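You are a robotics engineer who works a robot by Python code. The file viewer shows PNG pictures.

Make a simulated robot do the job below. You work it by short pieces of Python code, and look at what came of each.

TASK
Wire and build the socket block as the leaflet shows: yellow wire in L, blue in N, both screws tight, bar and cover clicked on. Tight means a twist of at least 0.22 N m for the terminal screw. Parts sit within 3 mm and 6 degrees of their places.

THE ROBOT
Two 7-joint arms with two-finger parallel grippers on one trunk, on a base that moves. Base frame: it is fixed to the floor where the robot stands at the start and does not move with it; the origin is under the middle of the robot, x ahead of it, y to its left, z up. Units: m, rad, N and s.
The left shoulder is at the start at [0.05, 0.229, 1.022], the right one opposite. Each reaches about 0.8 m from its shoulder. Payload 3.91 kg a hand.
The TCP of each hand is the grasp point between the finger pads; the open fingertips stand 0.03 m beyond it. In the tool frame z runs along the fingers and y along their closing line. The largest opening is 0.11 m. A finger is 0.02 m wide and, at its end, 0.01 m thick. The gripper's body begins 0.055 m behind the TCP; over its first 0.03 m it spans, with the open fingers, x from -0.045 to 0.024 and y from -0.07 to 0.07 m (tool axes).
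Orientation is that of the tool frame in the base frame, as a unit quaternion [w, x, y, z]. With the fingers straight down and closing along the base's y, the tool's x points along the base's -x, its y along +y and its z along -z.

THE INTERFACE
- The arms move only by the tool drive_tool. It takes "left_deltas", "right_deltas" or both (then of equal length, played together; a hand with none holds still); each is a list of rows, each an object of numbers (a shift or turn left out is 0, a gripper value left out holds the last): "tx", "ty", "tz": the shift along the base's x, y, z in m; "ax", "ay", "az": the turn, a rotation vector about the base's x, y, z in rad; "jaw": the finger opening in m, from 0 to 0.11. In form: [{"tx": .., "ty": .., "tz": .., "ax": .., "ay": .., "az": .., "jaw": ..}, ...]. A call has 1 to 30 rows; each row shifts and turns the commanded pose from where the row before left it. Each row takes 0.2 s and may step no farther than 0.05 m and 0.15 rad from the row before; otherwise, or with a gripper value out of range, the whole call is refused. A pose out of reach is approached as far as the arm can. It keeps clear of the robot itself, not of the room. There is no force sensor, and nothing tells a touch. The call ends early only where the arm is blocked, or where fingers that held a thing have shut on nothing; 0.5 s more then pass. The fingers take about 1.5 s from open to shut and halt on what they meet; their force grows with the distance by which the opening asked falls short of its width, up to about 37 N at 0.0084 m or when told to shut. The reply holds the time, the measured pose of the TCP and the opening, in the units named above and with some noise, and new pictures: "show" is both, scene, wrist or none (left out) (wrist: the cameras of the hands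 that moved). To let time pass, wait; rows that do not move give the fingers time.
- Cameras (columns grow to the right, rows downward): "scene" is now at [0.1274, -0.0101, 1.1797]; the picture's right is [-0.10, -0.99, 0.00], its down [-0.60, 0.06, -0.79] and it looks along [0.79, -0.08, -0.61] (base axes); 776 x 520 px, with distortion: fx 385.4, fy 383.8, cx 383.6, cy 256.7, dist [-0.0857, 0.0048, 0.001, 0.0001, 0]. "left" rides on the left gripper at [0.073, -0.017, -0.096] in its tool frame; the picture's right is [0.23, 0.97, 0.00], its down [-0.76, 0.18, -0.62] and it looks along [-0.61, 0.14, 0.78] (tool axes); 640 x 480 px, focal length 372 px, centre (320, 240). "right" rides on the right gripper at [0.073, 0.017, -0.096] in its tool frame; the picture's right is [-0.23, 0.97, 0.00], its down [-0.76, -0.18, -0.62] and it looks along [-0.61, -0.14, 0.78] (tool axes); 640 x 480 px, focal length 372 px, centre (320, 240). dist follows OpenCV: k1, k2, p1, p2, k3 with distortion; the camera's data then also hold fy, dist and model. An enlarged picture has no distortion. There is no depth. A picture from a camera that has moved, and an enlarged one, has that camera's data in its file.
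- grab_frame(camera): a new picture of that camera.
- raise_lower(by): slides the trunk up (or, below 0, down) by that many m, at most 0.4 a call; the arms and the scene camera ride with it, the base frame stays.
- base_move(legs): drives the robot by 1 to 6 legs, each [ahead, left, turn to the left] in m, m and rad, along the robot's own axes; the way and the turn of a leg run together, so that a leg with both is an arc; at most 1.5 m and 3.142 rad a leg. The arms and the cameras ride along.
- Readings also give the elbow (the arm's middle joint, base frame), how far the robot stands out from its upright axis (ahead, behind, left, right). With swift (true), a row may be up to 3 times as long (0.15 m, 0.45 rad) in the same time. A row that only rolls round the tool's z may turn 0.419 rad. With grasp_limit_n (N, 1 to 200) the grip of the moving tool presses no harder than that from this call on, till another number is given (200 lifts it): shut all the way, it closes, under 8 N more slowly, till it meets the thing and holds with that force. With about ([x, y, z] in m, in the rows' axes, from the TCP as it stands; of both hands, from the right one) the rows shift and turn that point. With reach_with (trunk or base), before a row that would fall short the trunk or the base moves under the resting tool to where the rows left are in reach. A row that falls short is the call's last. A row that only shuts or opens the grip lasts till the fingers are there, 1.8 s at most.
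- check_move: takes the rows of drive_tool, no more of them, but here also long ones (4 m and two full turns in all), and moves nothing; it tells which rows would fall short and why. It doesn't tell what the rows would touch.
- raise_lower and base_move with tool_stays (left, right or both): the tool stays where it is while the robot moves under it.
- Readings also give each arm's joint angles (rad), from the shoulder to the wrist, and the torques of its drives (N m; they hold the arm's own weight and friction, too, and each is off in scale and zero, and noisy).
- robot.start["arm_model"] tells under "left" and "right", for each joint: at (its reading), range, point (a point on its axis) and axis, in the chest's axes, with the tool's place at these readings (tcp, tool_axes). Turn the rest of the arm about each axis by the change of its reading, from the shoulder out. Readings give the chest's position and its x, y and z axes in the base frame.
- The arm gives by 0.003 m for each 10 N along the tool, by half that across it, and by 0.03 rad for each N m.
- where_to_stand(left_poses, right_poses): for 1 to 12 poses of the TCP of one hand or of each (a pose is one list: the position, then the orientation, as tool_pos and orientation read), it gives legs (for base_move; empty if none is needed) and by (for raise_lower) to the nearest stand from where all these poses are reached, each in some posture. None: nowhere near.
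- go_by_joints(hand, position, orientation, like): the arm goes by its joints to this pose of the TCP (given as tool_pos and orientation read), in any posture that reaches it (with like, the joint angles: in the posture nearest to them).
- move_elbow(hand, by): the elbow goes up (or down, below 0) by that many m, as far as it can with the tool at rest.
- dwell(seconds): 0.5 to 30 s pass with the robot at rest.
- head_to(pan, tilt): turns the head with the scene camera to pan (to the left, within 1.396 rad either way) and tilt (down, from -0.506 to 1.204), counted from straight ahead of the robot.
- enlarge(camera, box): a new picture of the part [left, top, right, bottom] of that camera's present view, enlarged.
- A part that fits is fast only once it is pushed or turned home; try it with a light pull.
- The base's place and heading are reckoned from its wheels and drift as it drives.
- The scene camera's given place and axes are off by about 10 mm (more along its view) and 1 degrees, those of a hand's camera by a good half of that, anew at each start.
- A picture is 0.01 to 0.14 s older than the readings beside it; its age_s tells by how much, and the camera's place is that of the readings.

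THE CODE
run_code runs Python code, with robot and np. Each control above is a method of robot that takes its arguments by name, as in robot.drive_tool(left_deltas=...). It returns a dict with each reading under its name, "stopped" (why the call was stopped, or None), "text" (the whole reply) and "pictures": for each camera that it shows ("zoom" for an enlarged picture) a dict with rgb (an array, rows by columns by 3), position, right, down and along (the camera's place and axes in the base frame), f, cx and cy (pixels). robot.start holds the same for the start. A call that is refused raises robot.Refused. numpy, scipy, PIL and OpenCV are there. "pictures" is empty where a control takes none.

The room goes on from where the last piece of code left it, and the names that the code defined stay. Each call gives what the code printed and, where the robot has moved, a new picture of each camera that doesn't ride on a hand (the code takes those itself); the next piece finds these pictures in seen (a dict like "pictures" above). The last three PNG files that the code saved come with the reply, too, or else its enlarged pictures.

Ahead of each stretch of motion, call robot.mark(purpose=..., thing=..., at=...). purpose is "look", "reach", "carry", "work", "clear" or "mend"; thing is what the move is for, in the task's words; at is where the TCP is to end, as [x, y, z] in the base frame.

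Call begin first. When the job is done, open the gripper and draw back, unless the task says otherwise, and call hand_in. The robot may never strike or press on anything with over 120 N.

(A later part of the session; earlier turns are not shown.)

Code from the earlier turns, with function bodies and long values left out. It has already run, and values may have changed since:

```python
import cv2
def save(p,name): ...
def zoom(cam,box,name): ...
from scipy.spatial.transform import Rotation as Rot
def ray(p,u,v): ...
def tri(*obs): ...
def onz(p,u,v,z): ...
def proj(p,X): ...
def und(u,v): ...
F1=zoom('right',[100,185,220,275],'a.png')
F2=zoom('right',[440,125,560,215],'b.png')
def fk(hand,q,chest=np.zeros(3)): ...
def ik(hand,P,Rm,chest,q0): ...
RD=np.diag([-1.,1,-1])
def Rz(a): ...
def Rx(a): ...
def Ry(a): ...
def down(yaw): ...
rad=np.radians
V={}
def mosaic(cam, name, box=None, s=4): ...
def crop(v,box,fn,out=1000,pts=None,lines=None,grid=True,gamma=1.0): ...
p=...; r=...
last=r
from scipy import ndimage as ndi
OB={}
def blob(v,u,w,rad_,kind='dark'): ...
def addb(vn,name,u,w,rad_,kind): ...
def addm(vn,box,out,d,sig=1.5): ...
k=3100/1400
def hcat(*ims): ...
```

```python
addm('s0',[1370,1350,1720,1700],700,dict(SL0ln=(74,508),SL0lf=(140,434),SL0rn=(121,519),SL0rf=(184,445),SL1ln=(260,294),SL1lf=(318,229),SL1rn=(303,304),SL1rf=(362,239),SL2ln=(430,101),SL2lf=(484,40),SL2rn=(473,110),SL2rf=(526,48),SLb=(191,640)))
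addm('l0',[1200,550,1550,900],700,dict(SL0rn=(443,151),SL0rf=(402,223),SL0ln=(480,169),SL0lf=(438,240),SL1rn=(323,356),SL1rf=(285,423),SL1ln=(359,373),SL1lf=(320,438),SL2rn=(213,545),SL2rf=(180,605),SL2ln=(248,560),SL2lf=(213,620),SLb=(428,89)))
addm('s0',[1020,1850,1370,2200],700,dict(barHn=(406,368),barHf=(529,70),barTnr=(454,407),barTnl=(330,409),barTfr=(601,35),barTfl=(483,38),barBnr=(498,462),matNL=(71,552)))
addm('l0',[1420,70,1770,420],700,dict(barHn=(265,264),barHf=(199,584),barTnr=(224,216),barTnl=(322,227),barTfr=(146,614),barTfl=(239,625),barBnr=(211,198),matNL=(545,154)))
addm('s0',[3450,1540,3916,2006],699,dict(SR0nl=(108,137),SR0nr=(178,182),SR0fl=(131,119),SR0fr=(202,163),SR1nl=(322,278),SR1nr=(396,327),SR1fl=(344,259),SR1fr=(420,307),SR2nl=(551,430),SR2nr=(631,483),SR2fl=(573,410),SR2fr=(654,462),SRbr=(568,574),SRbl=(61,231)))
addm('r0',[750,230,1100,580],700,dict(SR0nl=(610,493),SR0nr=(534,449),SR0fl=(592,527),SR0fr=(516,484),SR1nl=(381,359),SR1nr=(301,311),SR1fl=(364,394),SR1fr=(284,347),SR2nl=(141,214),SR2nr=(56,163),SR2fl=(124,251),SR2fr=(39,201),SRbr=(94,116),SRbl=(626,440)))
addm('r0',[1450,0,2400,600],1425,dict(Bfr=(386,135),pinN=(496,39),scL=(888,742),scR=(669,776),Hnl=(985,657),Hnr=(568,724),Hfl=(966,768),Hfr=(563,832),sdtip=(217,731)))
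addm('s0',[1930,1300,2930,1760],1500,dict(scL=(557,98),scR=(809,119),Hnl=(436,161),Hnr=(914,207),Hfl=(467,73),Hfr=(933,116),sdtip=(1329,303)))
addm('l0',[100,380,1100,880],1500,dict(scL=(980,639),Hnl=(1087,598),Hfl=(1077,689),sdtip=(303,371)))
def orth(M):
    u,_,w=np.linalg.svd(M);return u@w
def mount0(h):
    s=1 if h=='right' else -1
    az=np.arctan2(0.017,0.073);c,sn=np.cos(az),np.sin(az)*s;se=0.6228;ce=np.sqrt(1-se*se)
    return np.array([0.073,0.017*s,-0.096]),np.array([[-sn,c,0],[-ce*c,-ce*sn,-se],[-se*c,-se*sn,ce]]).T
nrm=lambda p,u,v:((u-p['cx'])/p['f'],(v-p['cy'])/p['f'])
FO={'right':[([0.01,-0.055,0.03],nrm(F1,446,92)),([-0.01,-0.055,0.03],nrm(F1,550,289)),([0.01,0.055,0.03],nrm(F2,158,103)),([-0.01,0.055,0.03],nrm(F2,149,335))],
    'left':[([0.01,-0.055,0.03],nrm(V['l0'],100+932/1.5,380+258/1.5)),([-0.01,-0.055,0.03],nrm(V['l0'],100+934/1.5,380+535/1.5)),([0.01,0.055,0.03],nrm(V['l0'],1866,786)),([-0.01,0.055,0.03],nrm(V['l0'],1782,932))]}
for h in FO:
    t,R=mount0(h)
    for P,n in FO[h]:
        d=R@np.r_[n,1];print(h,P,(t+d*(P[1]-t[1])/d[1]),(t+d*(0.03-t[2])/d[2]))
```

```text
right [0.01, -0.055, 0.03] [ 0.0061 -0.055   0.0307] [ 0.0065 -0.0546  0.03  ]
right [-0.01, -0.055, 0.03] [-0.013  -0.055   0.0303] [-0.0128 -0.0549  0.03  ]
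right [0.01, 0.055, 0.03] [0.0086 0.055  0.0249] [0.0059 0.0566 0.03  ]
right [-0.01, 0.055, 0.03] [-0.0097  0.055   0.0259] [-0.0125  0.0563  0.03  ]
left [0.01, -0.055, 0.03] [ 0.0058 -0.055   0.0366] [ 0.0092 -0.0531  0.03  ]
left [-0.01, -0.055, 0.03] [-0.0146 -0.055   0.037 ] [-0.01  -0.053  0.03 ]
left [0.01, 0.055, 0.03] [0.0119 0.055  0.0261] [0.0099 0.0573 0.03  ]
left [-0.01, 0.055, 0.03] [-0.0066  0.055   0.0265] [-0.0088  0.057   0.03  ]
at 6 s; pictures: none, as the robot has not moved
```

```python
from scipy.sparse import lil_matrix
for h in FO: FO[h]=[([np.sign(P[0])*0.0095,P[1],0.0297],n) for P,n in FO[h]]
PL={'cover':['c1f','c1n','c2f','c2n','c3f','c3n'],'mat':['N','L','matNL','barBnr','SLb','SRbr','SRbl','Bnlb'],'rim':['Bfl','Bfr','Bnr','Bnl'],'term':['hL','hN'],'strip':[n for n in OB['s0'] if n[:2] in('SL','SR') and n[2].isdigit()]}
CAL={c:np.zeros(7) for c in('left','right','scene')};PT={};VD={}
def nomR(v): return orth(np.array([v['right'],v['down'],v['along']]).T)
rv=lambda x:Rot.from_rotvec(x).as_matrix()
def vpose(v,cal=None,d=None):
    cal=CAL[v['cam']] if cal is None else cal;d=VD.get(v['name'],np.zeros(6)) if d is None else d
    if 'R0' not in v: v['R0']=nomR(v)
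    R=rv(d[3:])@v['R0']
    return v['position']+d[:3]+R@cal[:3],R@rv(cal[3:6]),v['f']*(1+cal[6])
def C(vn):
    v=V[vn];t,R,f=vpose(v);return dict(position=t,right=R[:,0],down=R[:,1],along=R[:,2],f=f,cx=v['cx'],cy=v['cy'])
def toolpose(vn):
    v=V[vn];d=VD.get(vn,np.zeros(6));R=rv(d[3:])@nomR(v);t0,R0=mount0(v['cam']);Rt=R@R0.T
    return v['position']+d[:3]-Rt@t0,Rt
EXTRA=[]
def BA(verbose=True):
    vs=[n for n in OB if n in V]
    cnt={}
    for vn in vs:
        for n in OB[vn]: cnt.setdefault(n,[]).append(vn)
    ps=[n for n in cnt if len(cnt[n])>=2 and any(V[x]['cam']!='scene' for x in cnt[n])]
    for n in ps:
        if n not in PT: PT[n]=tri(*[(C(vn),*OB[vn][n][:2]) for vn in cnt[n]])[0]
    cs=list(CAL);oc={c:7*i for i,c in enumerate(cs)};ov={n:21+6*i for i,n in enumerate(vs)};o0=21+6*len(vs);op={n:o0+3*i for i,n in enumerate(ps)}
    x=np.concatenate([CAL[c] for c in cs]+[VD.get(n,np.zeros(6)) for n in vs]+[PT[n] for n in ps])
    blocks=[]
    for c in cs:
        sg=np.array([.007,.007,.012,.015,.015,.015,.002]) if c=='scene' else np.array([.004,.004,.006,.008,.008,.008,.002])
        blocks.append((list(range(oc[c],oc[c]+7)),lambda y,sg=sg:y/sg,None))
        if c in FO:
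            def ff(y,c=c):
                t,R=mount0(c);t=t+R@y[:3];R=R@rv(y[3:6]);P=(np.array([a for a,b in FO[c]])-t)@R
                return ((P[:,:2]/P[:,2:]*(1+y[6])-np.array([b for a,b in FO[c]]))*P[:,2:]/0.0004).ravel()
            blocks.append((list(range(oc[c],oc[c]+7)),ff,'fing'+c))
    for vn in vs:
        v=V[vn];ns=[n for n in OB[vn] if n in op];o=np.array([OB[vn][n] for n in ns]).reshape(-1,3)
        blocks.append((list(range(ov[vn],ov[vn]+6)),lambda y:y/np.array([.0009]*3+[.002]*3),None))
        if 'tcp' in v:
            def ft(y,v=v):
                t0,R0=mount0(v['cam']);return (v['position']+y[:3]-rv(y[3:])@nomR(v)@R0.T@t0-v['tcp'])/0.0009
            blocks.append((list(range(ov[vn],ov[vn]+6)),ft,None))
        def fo(y,v=v,o=o):
            t,R,f=vpose(v,y[:7],y[7:13]);P=(y[13:].reshape(-1,3)-t)@R
            return ((P[:,:2]/P[:,2:]*f+[v['cx'],v['cy']]-o[:,:2])/o[:,2:]).ravel()
        if ns: blocks.append((list(range(oc[v['cam']],oc[v['cam']]+7))+list(range(ov[vn],ov[vn]+6))+[op[n]+k for n in ns for k in range(3)],fo,(vn,ns)))
    for g in PL.values():
        ii=[op[n]+2 for n in g if n in op]
        if len(ii)>1: blocks.append((ii,lambda y:(y-y.mean())/0.00015,None))
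    for e in EXTRA: blocks.append(e(oc,ov,op))
    for it in range(12):
        H=np.zeros((len(x),len(x)));g=np.zeros(len(x))
        for ii,f,tag in blocks:
            y=x[ii];r0=f(y);J=np.array([(f(y+1e-6*e)-r0)/1e-6 for e in np.eye(len(y))]).T
            w=np.minimum(1,2.5/np.maximum(abs(r0),1e-9)) if tag else np.ones(len(r0))
            H[np.ix_(ii,ii)]+=J.T@(J*w[:,None]);g[ii]+=J.T@(r0*w)
        dx=-np.linalg.solve(H+1e-3*np.eye(len(x)),g);x+=dx
        if abs(dx).max()<5e-6: break
    global COV
    sd=np.sqrt(np.diag(np.linalg.inv(H+1e-3*np.eye(len(x)))));COV={n:sd[op[n]:op[n]+3] for n in ps}
    for c in cs: CAL[c]=x[oc[c]:oc[c]+7].copy()
    for n in vs: VD[n]=x[ov[n]:ov[n]+6].copy()
    for n in ps: PT[n]=x[op[n]:op[n]+3].copy()
    for ii,f,tag in blocks:
        if tag is None: continue
        r0=f(x[ii])
        if isinstance(tag,str):
            if verbose is True: print(tag,r0.round(1))
        elif verbose is True or (verbose and tag[0] in verbose):
            e=np.linalg.norm(r0.reshape(-1,2),axis=1);print(tag[0],len(e),'rms %.2f'%np.sqrt((e**2).mean()/2),(VD[tag[0]]*1000).round(1),[(n,round(a,1)) for n,a in zip(tag[1],e) if a>3])
    if verbose is True:
        for c in cs: print(c,(CAL[c]*1000).round(1),(sd[oc[c]:oc[c]+7]*1000).round(1))
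V['l0']['tcp']=np.array(last['left_tool_pos']);V['r0']['tcp']=np.array(last['right_tool_pos'])
BA()
for n in PT: print(n,PT[n],(COV[n]*1000).round(1))
```

```text
fingleft [-0.2  0.2 -0.1  0.1 -0.2 -0.6  0.5  0.3]
fingright [ 0.  -0.3  0.2 -0.7 -0.2 -0.2  0.   1.1]
s0 69 rms 0.29 [0.  0.2 0.  0.  0.  0.1] []
l0 50 rms 0.30 [ 0.1  0.8  0.1  0.7  0.2 -0.6] []
r0 31 rms 0.32 [-0.5  0.2  0.2  0.2 -0.3  1.5] []
left [-1.9  0.4  0.   4.1 -2.4  9.   0.4] [0.6 0.7 0.6 4.5 3.3 2.4 1.9]
right [-3.9 -2.8 -0.8 -4.4 14.4 -1.7 -0.8] [0.6 0.8 0.6 5.  3.5 2.4 1.9]
scene [-11.   -4.   -0.4  -0.3  -3.9  -4.3   0.2] [1.6 1.6 1.6 3.8 3.2 2.8 1.9]
hL [0.6993 0.0634 0.81  ] [1.4 0.7 2.3]
hN [0.7183 0.0625 0.81  ] [1.5 0.7 2.3]
c1f [0.8065 0.111  0.8085] [1.9 0.8 2.3]
c1n [0.7874 0.112  0.8085] [1.8 0.8 2.3]
c2f [0.8047 0.0769 0.8085] [1.9 0.8 2.3]
c2n [0.7856 0.0779 0.8085] [1.8 0.8 2.3]
c3f [0.8029 0.0427 0.8085] [1.8 0.8 2.3]
c3n [0.7839 0.0437 0.8085] [1.7 0.8 2.3]
red [0.7987 0.1507 0.8087] [1.8 0.9 2.3]
N [ 0.7292 -0.0035  0.7875] [1.7 0.9 2.5]
Bfl [0.7426 0.163  0.8017] [1.6 0.9 2.3]
Bfr [0.7356 0.0225 0.8017] [1.6 0.8 2.3]
Bnr [0.6778 0.0254 0.8017] [1.4 0.8 2.3]
Bnl [0.6849 0.1658 0.8017] [1.4 0.8 2.3]
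Bnlb [0.685  0.1658 0.7875] [1.4 0.9 2.5]
pinN [0.7252 0.0389 0.8071] [1.5 0.8 2.3]
pinL [0.69   0.041  0.8076] [1.5 0.8 2.4]
chNfl [0.7283 0.1542 0.7956] [1.6 0.8 2.4]
chLfl [0.7086 0.1549 0.796 ] [1.5 0.8 2.4]
tLnl [0.6932 0.0707 0.8098] [1.4 0.7 2.3]
tLnr [0.6928 0.0565 0.8097] [1.4 0.8 2.3]
tLfl [0.7056 0.0702 0.8104] [1.5 0.7 2.3]
tLfr [0.705  0.0564 0.8104] [1.5 0.8 2.3]
tNfl [0.7248 0.0692 0.8102] [1.5 0.7 2.3]
tNfr [0.7244 0.0553 0.8098] [1.6 0.8 2.4]
tNnl [0.7122 0.0698 0.8101] [1.5 0.7 2.3]
tNnr [0.712  0.0556 0.8095] [1.5 0.8 2.3]
SL0ln [0.7599 0.2892 0.8063] [1.7 1.4 2.4]
SL0lf [0.7712 0.2866 0.8063] [1.8 1.4 2.4]
SL0rn [0.7587 0.2836 0.8063] [1.7 1.4 2.4]
SL0rf [0.7699 0.2812 0.8063] [1.8 1.4 2.4]
SL1ln [0.7934 0.2817 0.8063] [1.9 1.4 2.4]
SL1lf [0.8044 0.2791 0.8063] [2.  1.4 2.4]
SL1rn [0.792  0.2762 0.8063] [1.9 1.4 2.4]
SL1rf [0.8032 0.2736 0.8063] [2.  1.4 2.4]
SL2ln [0.8265 0.2741 0.8063] [2.1 1.4 2.4]
SL2lf [0.8377 0.2716 0.8063] [2.2 1.4 2.4]
SL2rn [0.8253 0.2686 0.8063] [2.1 1.4 2.4]
SL2rf [0.8365 0.2662 0.8063] [2.2 1.4 2.4]
SLb [0.7586 0.2829 0.7875] [1.8 1.4 2.5]
barHn [0.6563 0.2856 0.7977] [1.4 1.4 2.5]
barHf [0.6914 0.2896 0.7972] [1.5 1.4 2.5]
barTnr [0.6527 0.2795 0.7972] [1.4 1.3 2.4]
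barTnl [0.6512 0.2905 0.7977] [1.4 1.4 2.5]
barTfr [0.6962 0.2844 0.7971] [1.5 1.4 2.5]
barTfl [0.6949 0.2959 0.7971] [1.5 1.5 2.5]
barBnr [0.6528 0.2795 0.7875] [1.4 1.3 2.5]
matNL [0.6399 0.3151 0.7875] [1.4 1.5 2.5]
SR0nl [ 0.7904 -0.1583  0.8063] [2.  1.6 2.4]
SR0nr [ 0.7824 -0.1664  0.8063] [1.9 1.7 2.4]
SR0fl [ 0.7944 -0.1622  0.8063] [2.  1.6 2.4]
SR0fr [ 0.7865 -0.1705  0.8063] [2.  1.7 2.4]
SR1nl [ 0.7663 -0.1825  0.8063] [1.9 1.7 2.4]
SR1nr [ 0.7581 -0.1905  0.8063] [1.8 1.8 2.4]
SR1fl [ 0.7701 -0.1863  0.8063] [1.9 1.8 2.4]
SR1fr [ 0.762  -0.1945  0.8063] [1.9 1.8 2.4]
SR2nl [ 0.7419 -0.2064  0.8063] [1.8 1.9 2.4]
SR2nr [ 0.7337 -0.2145  0.8063] [1.8 1.9 2.4]
SR2fl [ 0.7457 -0.2103  0.8063] [1.8 1.9 2.4]
SR2fr [ 0.7375 -0.2185  0.8063] [1.8 1.9 2.4]
SRbr [ 0.7329 -0.214   0.7875] [1.9 1.9 2.5]
SRbl [ 0.7897 -0.1576  0.7875] [2.1 1.6 2.5]
scL [0.8575 0.1119 0.8022] [2.2 0.9 2.5]
scR [0.8552 0.0715 0.8029] [2.3 0.9 2.6]
Hnl [0.8473 0.1303 0.7966] [2.2 0.9 2.5]
Hnr [0.8433 0.0541 0.7967] [2.3 0.9 2.6]
Hfl [0.869  0.1292 0.7967] [2.3 1.  2.5]
Hfr [0.8651 0.0531 0.7968] [2.4 0.9 2.6]
sdtip [ 0.8321 -0.0108  0.7924] [2.2 1.  2.6]
at 6 s; pictures: none, as the robot has not moved
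```

```python
from scipy.spatial.transform import Slerp
def quat(R):
    q=Rot.from_matrix(R).as_quat();return [float(q[3]),*map(float,q[:3])]
def fromq(q): return Rot.from_quat([q[1],q[2],q[3],q[0]]).as_matrix()
CMD={};LOG=[]
def sync(r,hands=('left','right')):
    for h in hands: CMD[h]=[np.array(r[h+'_tool_pos']),fromq(r[h+'_orientation']),CMD[h][2] if h in CMD else 0.11]
def rep(r,hands=('left','right')):
    global last;last=r;LOG.append({k:v for k,v in r.items() if k!='pictures'})
    if r['stopped']: print('STOPPED',r['stopped'],r['text'][:400])
    for h in hands:
        R=fromq(r[h+'_orientation']);print('t',r['t'],h,r[h+'_tool_pos'],'rot',np.degrees(Rot.from_matrix(R@RD.T).as_euler('zyx')).round(1),'gap',r[h+'_finger_gap'],'q',r[h+'_joint angles'],'tau',r[h+'_joint torques'],'el',np.round(r[h+'_elbow'],2))
def rows(h,wps,T=0.4):
    # wps: (P or None,R or None,jaw or None,speed)
    P,R,j=CMD[h];ts=[0];Ps=[P];Rs=[R];js=[j]
    for p,r_,jj,sp in wps:
        p=Ps[-1] if p is None else np.array(p,float);r_=Rs[-1] if r_ is None else r_;jj=js[-1] if jj is None else jj
        a=Rot.from_matrix(r_@Rs[-1].T).magnitude()
        ts.append(ts[-1]+max(np.linalg.norm(p-Ps[-1])/sp,a/0.72,abs(jj-js[-1])/0.07,0.02));Ps.append(p);Rs.append(r_);js.append(jj)
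    n=int(np.ceil((ts[-1]+T)/0.2-1e-6));sl=Slerp(ts,Rot.from_matrix(Rs));Ps=np.array(Ps);out=[];pp,rp=P,R
    for i in range(1,n+1):
        tt=np.clip(i/n*(ts[-1]+T)-np.linspace(0,T,21),0,ts[-1])
        p=np.array([np.interp(tt,ts,Ps[:,k]).mean() for k in range(3)]);r_=sl(tt).mean().as_matrix();w=Rot.from_matrix(r_@rp.T).as_rotvec();d=p-pp
        row=dict(zip(('tx','ty','tz','ax','ay','az'),map(float,np.r_[d,w])))
        if len(set(js))>1: row['jaw']=float(np.clip(np.interp(tt[0],ts,js),0,0.11))
        out.append(row);pp,rp=p,r_
    return out,[Ps[-1],Rs[-1],js[-1]]
def go(left=None,right=None,T=0.4,check=True,delay={},**kw):
    a={};new={}
    for h,w in(('left',left),('right',right)):
        if w: a[h],new[h]=rows(h,w,T);a[h]=[{'tx':0.}]*delay.get(h,0)+a[h]
    n=max(map(len,a.values()))
    for h in a: a[h]=a[h]+[{'tx':0.}]*(n-len(a[h]))
    for i in range(0,n,30):
        args={h+'_deltas':a[h][i:i+30] for h in a}
        if check:
            c=robot.check_move(**args)['text']
            if 'would fall short' in c: print(c);raise RuntimeError(c)
        r=robot.drive_tool(**args,**kw)
        if r['stopped']: rep(r,list(a));sync(r,list(a));raise RuntimeError(r['text'])
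    CMD.update(new);rep(r,list(a));return r
def jaw(left=None,right=None,**kw):
    a={h+'_deltas':[{'jaw':float(j)}] for h,j in(('left',left),('right',right)) if j is not None}
    r=robot.drive_tool(**a,**kw)
    for h,j in(('left',left),('right',right)):
        if j is not None: CMD[h][2]=j;rep(r,[h])
    return r
def view(cam,name,box=None,s=None):
    v=mosaic(cam,name,box or ([0,0,640,360] if cam!='scene' else None),s or (6 if cam=='scene' else 4))
    if cam!='scene': v['tcp']=np.array(last[cam+'_tool_pos']);v['q']=np.array(last[cam+'_joint angles']);v['gap']=last[cam+'_finger_gap'];v['cmd']=[np.copy(a) for a in CMD[cam]]
    v['chest']=np.array(last['chest position']);return v
chest=lambda:np.array(last['chest position'])
Pt=np.array([0.76,0.265,1.02]);Rt=down(rad(50))
qt,e,el=ik('left',Pt,Rt,chest(),np.array([2.0,0.9,-1.8,1.8,-1.2,1.6,-1.3]));print(qt,e,el)
robot.mark(purpose='reach',thing='left contact strip',at=[0.798,0.278,0.827])
r=robot.go_by_joints(hand='left',position=Pt.tolist(),orientation=quat(Rt),like=qt.tolist());rep(r)
r=robot.raise_lower(by=-0.08);rep(r);sync(r);print(r['chest position'])
```

```text
[ 2.1476  0.9059 -1.7459  1.6918 -1.1834  1.8069 -1.468 ] 4.05770988928666e-05 [0.5449 0.4604 1.1325]
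t 10.6 left [0.7601, 0.2655, 1.0209] rot [50.1 -0.2  0.1] gap 0.1099 q [2.119, 0.906, -1.703, 1.695, -1.199, 1.824, -1.457] tau [10.46, -2.82, 5.32, -1.4, -0.12, -0.04, 0.12] el [0.55 0.46 1.12]
t 10.6 right [0.73, -0.0823, 1.1153] rot [ 0.1  0.  -0. ] gap 0.1101 q [2.084, 0.394, -1.346, 1.47, -1.098, 2.007, -1.904] tau [11.48, -0.34, 6.33, -3.17, -0.01, -0.02, 0.05] el [ 0.63 -0.33  1.17]
t 12.1 left [0.76, 0.2649, 0.94] rot [50.1 -0.3 -0. ] gap 0.1099 q [2.122, 0.906, -1.702, 1.693, -1.197, 1.826, -1.457] tau [9.95, -2.32, 4.6, -1.55, -0.19, -0.12, 0.14] el [0.55 0.46 1.05]
t 12.1 right [0.7296, -0.0818, 1.0349] rot [ 0.1  0.  -0. ] gap 0.1101 q [2.084, 0.393, -1.34, 1.468, -1.1, 2.012, -1.904] tau [10.88, 0.5, 6.07, -2.62, -0.15, -0.11, 0.11] el [ 0.62 -0.33  1.09]
[0.3217, -0.0005, 0.9411]
at 12 s; pictures: scene
```

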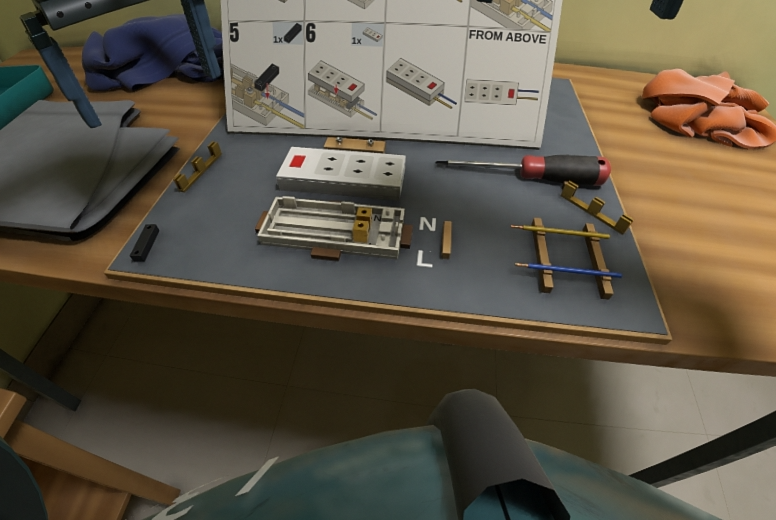

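```python
BL={'hL':(0.0052,'hole'),'hN':(0.0052,'hole'),'red':(0.017,'red'),'N':(0.018,'white'),'L':(0.019,'white')}
for n in PL['cover']: BL[n]=(0.0095,'dark')
GONE=set();AUTO=set()
def Hplane(c,X):
    R=np.array([c['right'],c['down'],c['along']]);Kk=np.array([[c['f'],0,c['cx']-0.5],[0,c['f'],c['cy']-0.5],[0,0,1]])
    return Kk@np.c_[R[:,0],R[:,1],R@(X-c['position'])]
def auto(vn,search=0.004,thr=0.85,maxang=28,only=None):
    v=V[vn];c=C(vn);ob=OB.setdefault(vn,{});H,W=v['rgb'].shape[:2]
    for n,X in PT.items():
        if n in GONE or n in ob or (only and n not in only): continue
        z=(X-c['position'])@c['along']
        if z<0.03: continue
        u,w=proj(c,X);k=c['f']/z
        if not(8<u<W-8 and 8<w<H-8) or v['rgb'][int(w),int(u)].sum()==0: continue
        d=lambda cc:(X-cc['position'])/np.linalg.norm(X-cc['position'])
        refs=sorted([(np.degrees(np.arccos(np.clip(d(c)@d(C(m)),-1,1)))+(6 if (m,n) in AUTO else 0),m) for m in OB if m!=vn and n in OB[m]])
        if not refs or (refs[0][0]>maxang and n not in BL): continue
        m=refs[0][1];cm=C(m);hs=int(max(10,(BL[n][0]*0.8 if n in BL else 0.0022)*k));S=int(search*k)+2
        Hm=Hplane(cm,X)@np.linalg.inv(Hplane(c,X));off=np.array(OB[m][n][:2])-proj(cm,X)
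        A=np.array([[1,0,off[0]],[0,1,off[1]],[0,0,1]])@Hm@np.array([[1,0,u-0.5-hs],[0,1,w-0.5-hs],[0,0,1]])
        tp=cv2.warpPerspective(V[m]['rgb'],A,(2*hs+1,2*hs+1),flags=cv2.INTER_LINEAR|cv2.WARP_INVERSE_MAP,borderMode=cv2.BORDER_REPLICATE)
        im=cv2.getRectSubPix(v['rgb'],(2*(hs+S)+1,2*(hs+S)+1),(u-0.5,w-0.5))
        sc=cv2.matchTemplate(cv2.GaussianBlur(im,(0,0),1),cv2.GaussianBlur(tp,(0,0),1),cv2.TM_CCOEFF_NORMED);_,mx,_,(i,j)=cv2.minMaxLoc(sc)
        if mx<(0.7 if n in('hL','hN') else thr) or i in(0,2*S) or j in(0,2*S): continue
        sp=lambda a,b,c_:0.5*(a-c_)/(a-2*b+c_)
        uu,ww=u+i-S+sp(*sc[j,i-1:i+2]),w+j-S+sp(*sc[j-1:j+2,i])
        if n in BL:
            if n in('N','L','red'):
                if mx>0.95: ob[n]=(uu,ww,max(0.8,0.0001*k));AUTO.add((vn,n))
                continue
            b=blob(v,uu,ww,BL[n][0]*k,BL[n][1])
            if b is not None and np.hypot(b[0]-uu,b[1]-ww)<0.0004*k+1: ob[n]=(b[0],b[1],max(0.8,0.0001*k))
        else: ob[n]=(uu,ww,max(1.5,0.0002*k));AUTO.add((vn,n))
    return len(ob)
def prune(vn,t=3):
    c=C(vn)
    for n,o in list(OB[vn].items()):
        if (vn,n) in AUTO and np.linalg.norm(proj(c,PT[n])-o[:2])/o[2]>t: del OB[vn][n]
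def show(vn,box,fn,out=1280,**kw): return crop(vn,box,fn,out,pts=[o[:2] for o in OB.get(vn,{}).values()],**kw)
view('scene','s1',[100,120,690,300]);view('left','l1');view('right','r1')
for n in('s1','l1','r1'): print(n,auto(n,0.005))
BA(False)
for n in('s1','l1','r1'): prune(n)
BA()
show('s1',[750,900,4350,2100],'a.png',1600);show('l1',[0,0,2560,1440],'b.png');show('r1',[0,0,2560,1440],'c.png')
```

```text
s1 55
l1 14
r1 24
fingleft [-0.2  0.2 -0.2  0.  -0.  -0.4  0.6  0.5]
fingright [ 0.2 -0.5  0.2 -0.8 -0.3 -0.  -0.2  1.2]
s0 69 rms 0.35 [0.1 0.1 0.2 0.  0.  0.1] []
l0 50 rms 0.35 [-0.   0.9  0.1  0.6  0.2 -1. ] []
r0 31 rms 0.34 [-0.3  0.3 -0.3  0.2 -0.6  0.3] []
s1 53 rms 0.32 [-0.1  0.1 -0.2  0.  -0.   0.1] []
l1 12 rms 0.49 [-0.  -0.3 -0.9 -0.5  0.2  0.5] []
r1 23 rms 0.32 [-0.6  0.5  1.1  0.2  0.3  1.8] []
left [-2.1  0.2  0.1  3.3 -1.3  8.5  0. ] [0.5 0.5 0.6 3.3 2.8 2.1 1.8]
right [-4.2 -2.8 -0.9 -4.3 16.7 -2.5 -1. ] [0.5 0.6 0.6 3.6 2.5 2.  1.8]
scene [-10.9  -3.4   0.1   0.9  -4.9  -4.8   0.1] [1.2 1.1 1.2 2.4 2.4 2.2 1.9]
at 12 s; pictures: a.png, b.png, c.png
```

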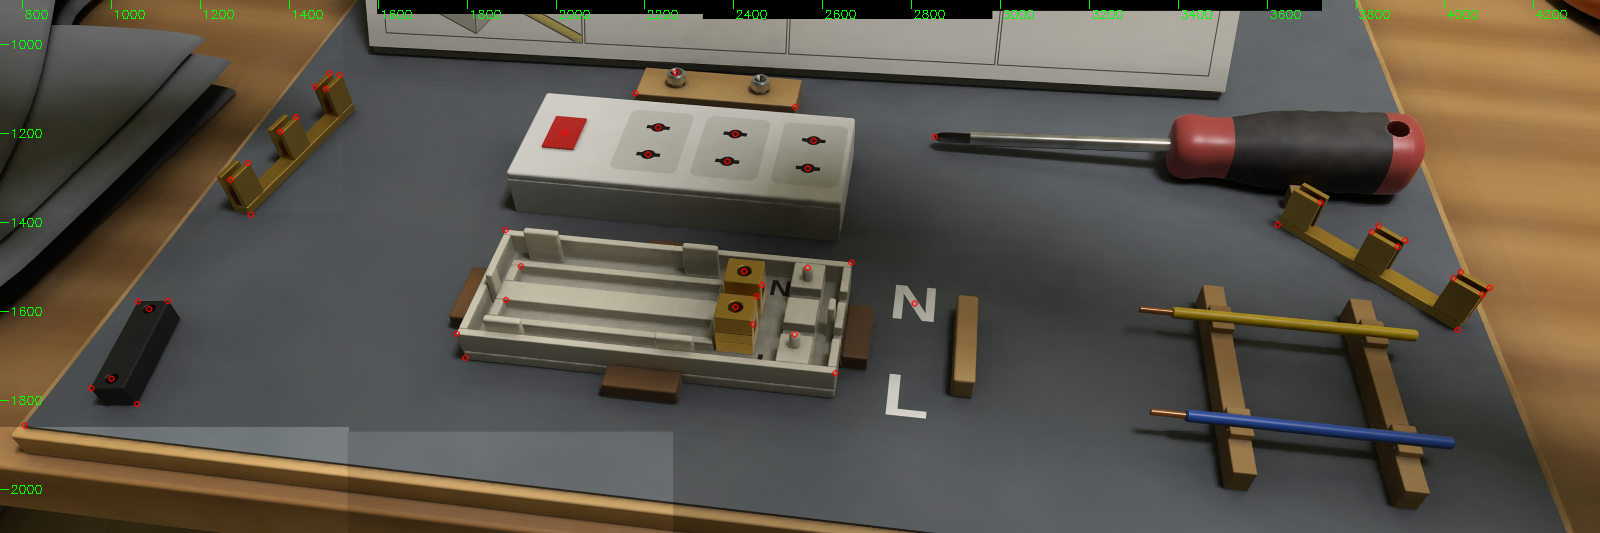

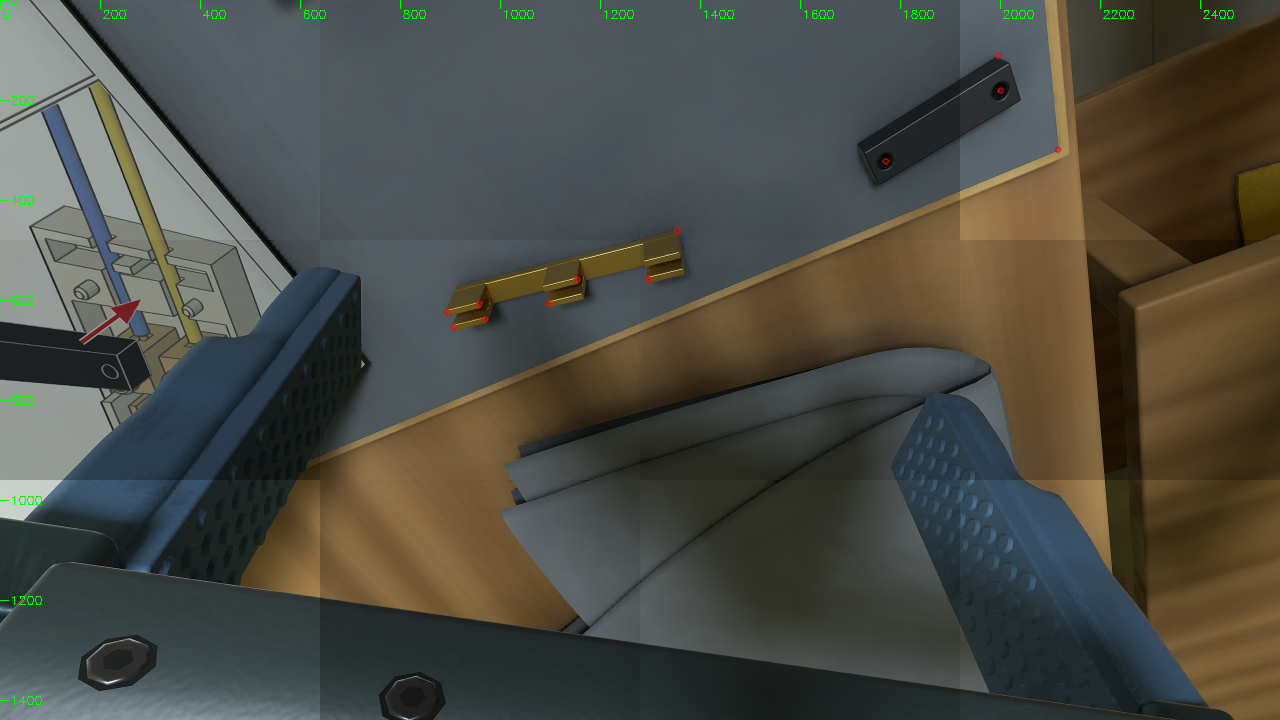

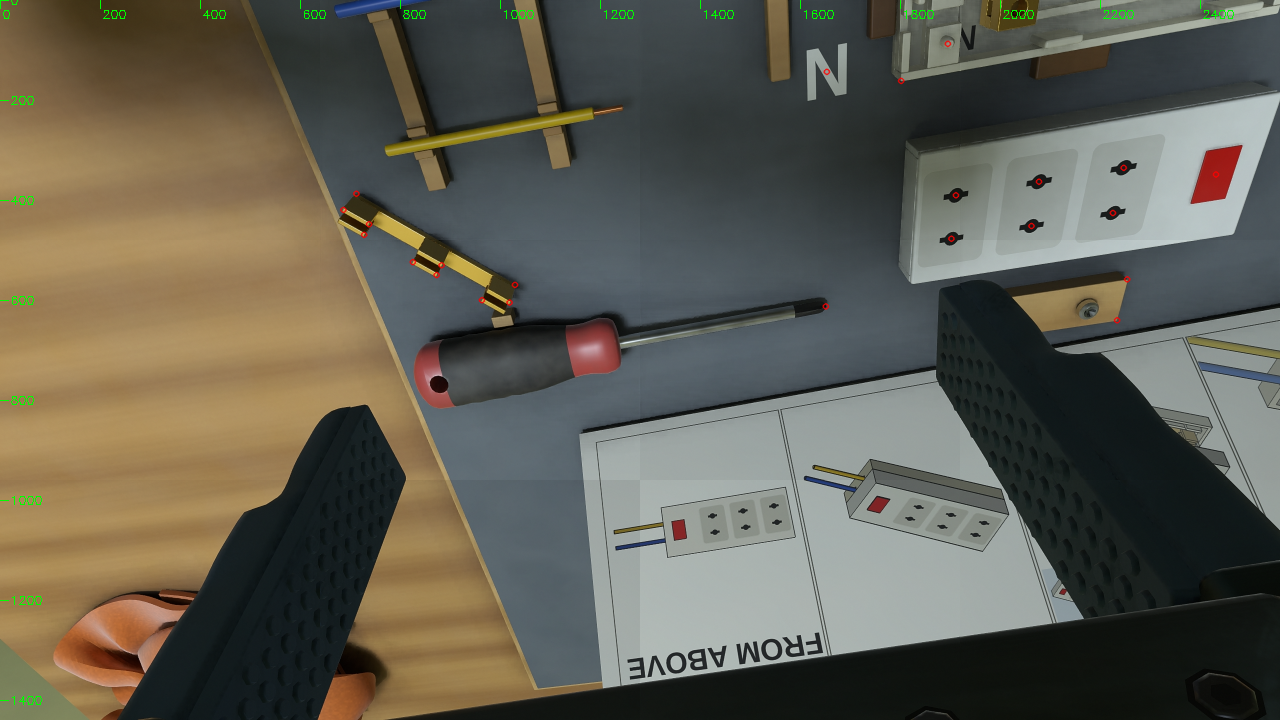

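```python
def strip_pose(pre):
    P=np.array([PT[n] for n in PT if n[:2]==pre and n[2].isdigit()]);c=P.mean(0);d=np.linalg.svd(P-c)[2][0]
    return c,np.arctan2(d[1],d[0])%np.pi-np.pi/2
def setcmd(vn):
    h=V[vn]['cam'];p,R=toolpose(vn)
    print(vn,'tool',p,np.degrees(Rot.from_matrix(R@RD.T).as_euler('zyx')).round(2),'minus cmd',((p-CMD[h][0])*1000).round(1),np.degrees(Rot.from_matrix(R@CMD[h][1].T).as_rotvec()).round(2))
    CMD[h][0],CMD[h][1]=p,R
cL,yL=strip_pose('SL');cR,yR=strip_pose('SR');print(cL,np.degrees(yL),cR,np.degrees(yR),PT['N'],COV['N'])
setcmd('l1');setcmd('r1')
Z=lambda z:np.array([0,0,z])
robot.mark(purpose='reach',thing='contact strips',at=(cL+Z(0.02)).tolist())
go(left=[(cL+Z(0.06),down(yL),0.024,0.15),(cL+Z(0.04),None,None,0.06)],right=[(cR+Z(0.06),down(yR),0.024,0.18),(cR+Z(0.04),None,None,0.06)])
view('left','l2');view('right','r2')
for n in('l2','r2'): print(n,auto(n,0.003))
BA(False)
for n in('l2','r2'): prune(n)
BA()
show('l2',[0,0,2560,1440],'b.png');show('r2',[0,0,2560,1440],'c.png')
```

```text
[0.7982 0.278  0.8064] 77.36014833945669 [ 0.7643 -0.1878  0.8064] -45.37850312459613 [ 0.7293 -0.0031  0.7877] [0.0009 0.0005 0.0012]
l1 tool [0.7606 0.2649 0.9406] [50.11 -0.26  0.01] minus cmd [0.6 0.  0.6] [ 0.02 -0.    0.05]
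r1 tool [ 0.7295 -0.0825  1.0353] [ 0.14 -0.04  0.  ] minus cmd [-0.1 -0.7  0.4] [ 0.   -0.04  0.02]
t 14.5 left [0.7983, 0.2783, 0.8466] rot [77.1  0.4 -0.2] gap 0.0241 q [1.96, 0.911, -1.806, 1.658, -1.325, 1.628, -1.072] tau [11.12, -1.9, 5.3, -1.18, -0.09, -0.12, 0.07] el [0.56 0.46 1.01]
t 14.5 right [0.7662, -0.1868, 0.8441] rot [-45.3   0.2  -0.2] gap 0.0238 q [1.972, 0.773, -1.789, 1.813, -1.276, 1.571, -1.342] tau [10.92, -1.06, 7.33, -2.73, -0.1, -0.04, 0.01] el [ 0.59 -0.43  1.03]
l2 2
r2 5
fingleft [ 0.1  0.2  0.1  0.  -0.2 -0.2  0.4  0.6]
fingright [ 0.2 -0.5  0.3 -0.9 -0.3  0.2 -0.3  1.4]
s0 69 rms 0.35 [0.1 0.1 0.2 0.  0.  0.1] []
l0 50 rms 0.35 [-0.   0.9  0.3  0.2  0.1 -0.8] []
r0 31 rms 0.33 [-0.3  0.3 -0.2  0.1 -0.7  0.5] []
s1 53 rms 0.33 [-0.1  0.1 -0.1 -0.  -0.   0.1] []
l1 12 rms 0.49 [-0.2 -0.3 -0.7 -0.3  0.6  0.8] []
r1 23 rms 0.32 [-0.6  0.5  1.3  0.1  0.2  2. ] []
l2 2 rms 0.21 [ 1.2 -0.5  0.3 -0.3 -0.6 -0.6] []
r2 5 rms 0.22 [-0.3  1.6 -0.4  1.1  0.2  0.1] []
left [-2.2  0.3 -0.   3.8 -0.5  7.8 -0.4] [0.5 0.5 0.6 2.9 2.5 1.8 1.8]
right [-4.4 -2.9 -0.9 -4.9 17.5 -3.2 -1.5] [0.4 0.5 0.6 2.9 2.2 1.8 1.8]
scene [-10.4  -3.8  -0.2   0.8  -5.8  -5.8   0. ] [1.1 1.1 1.2 2.2 2.1 1.8 1.9]
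at 14 s; pictures: scene, b.png, c.png
```

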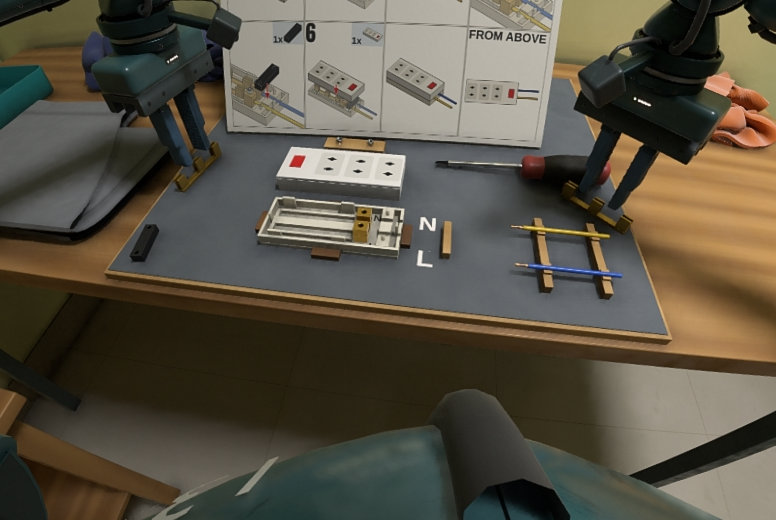

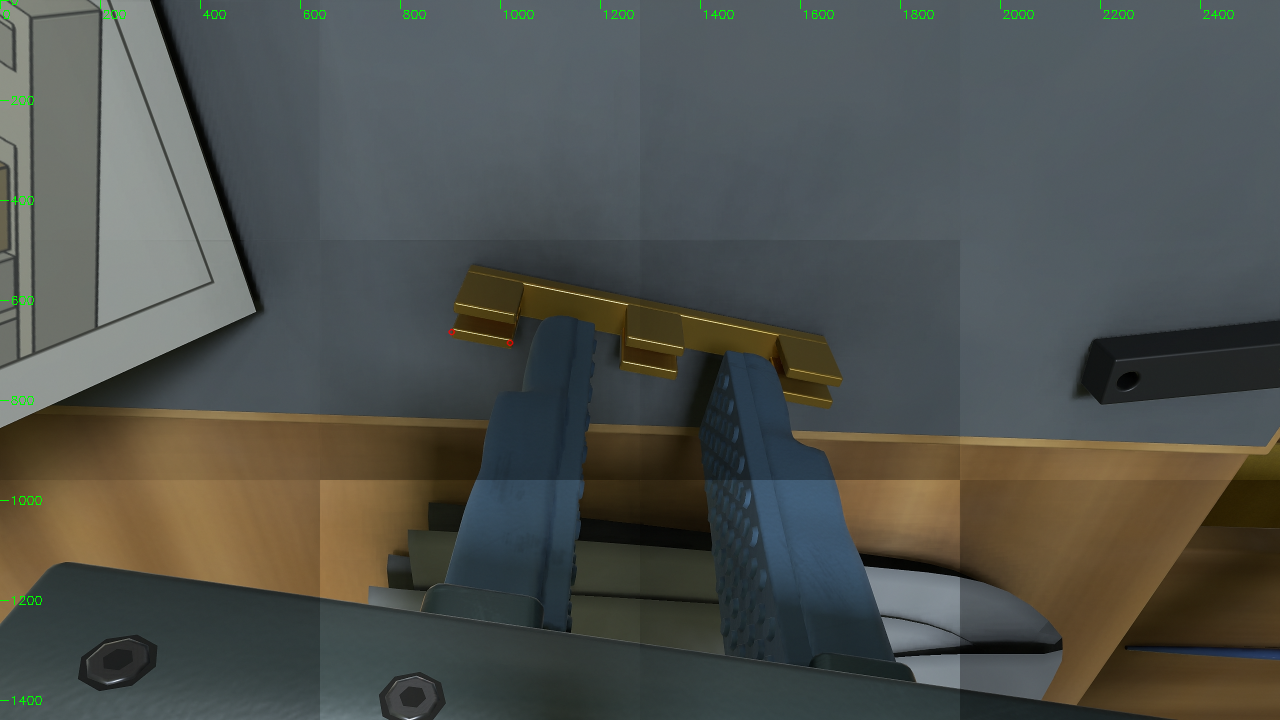

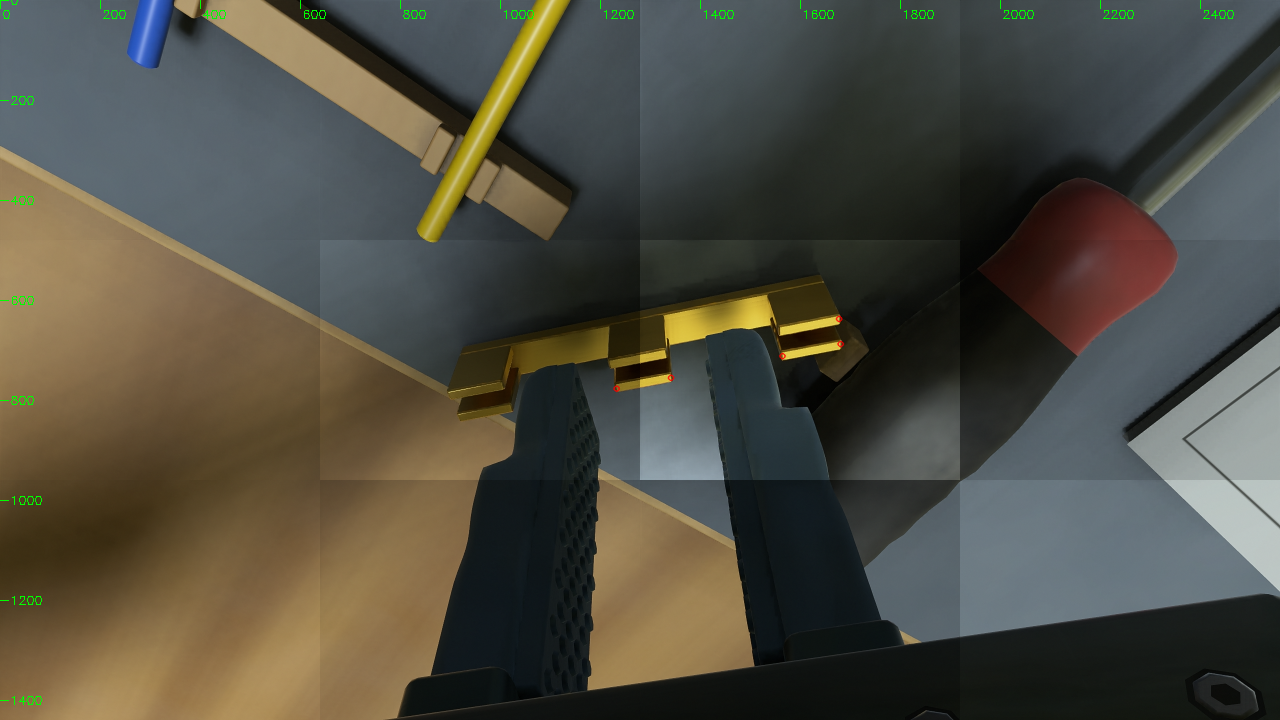

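```python
def toolpts(vn,P):
    p,R=toolpose(vn);return np.array(P)@R.T+p
def tips(vn):
    g=V[vn]['gap']/2;return toolpts(vn,[[a,b,0.0297] for a in(.0095,-.0095) for b in(-g,g)])
for vn,pre,fn in(('l2','SL','a.png'),('r2','SR','b.png')):
    crop(vn,[860,480,1760,940],fn,1800,pts=proj(C(vn),np.r_[[PT[n] for n in PT if n[:2]==pre],tips(vn)]))
    print({n:tuple(((proj(C(vn),PT[n])-[860,480])*2).round().astype(int).tolist()) for n in PT if n[:2]==pre})
```

```text
{'SL0ln': (1592, 655), 'SL0lf': (1385, 615), 'SL0rn': (1633, 564), 'SL0rf': (1424, 525), 'SL1ln': (973, 537), 'SL1lf': (758, 495), 'SL1rn': (1002, 442), 'SL1rf': (782, 398), 'SL2ln': (319, 411), 'SL2lf': (87, 368), 'SL2rn': (333, 309), 'SL2rf': (97, 266), 'SLb': (1566, 386)}
{'SR0nl': (1635, 316), 'SR0nr': (1400, 368), 'SR0fl': (1643, 417), 'SR0fr': (1410, 465), 'SR1nl': (943, 457), 'SR1nr': (722, 499), 'SR1fl': (965, 550), 'SR1fr': (747, 593), 'SR2nl': (291, 583), 'SR2nr': (81, 623), 'SR2fl': (324, 670), 'SR2fr': (119, 711), 'SRbr': (134, 434), 'SRbl': (1558, 141)}
at 14 s; pictures: a.png, b.png
```

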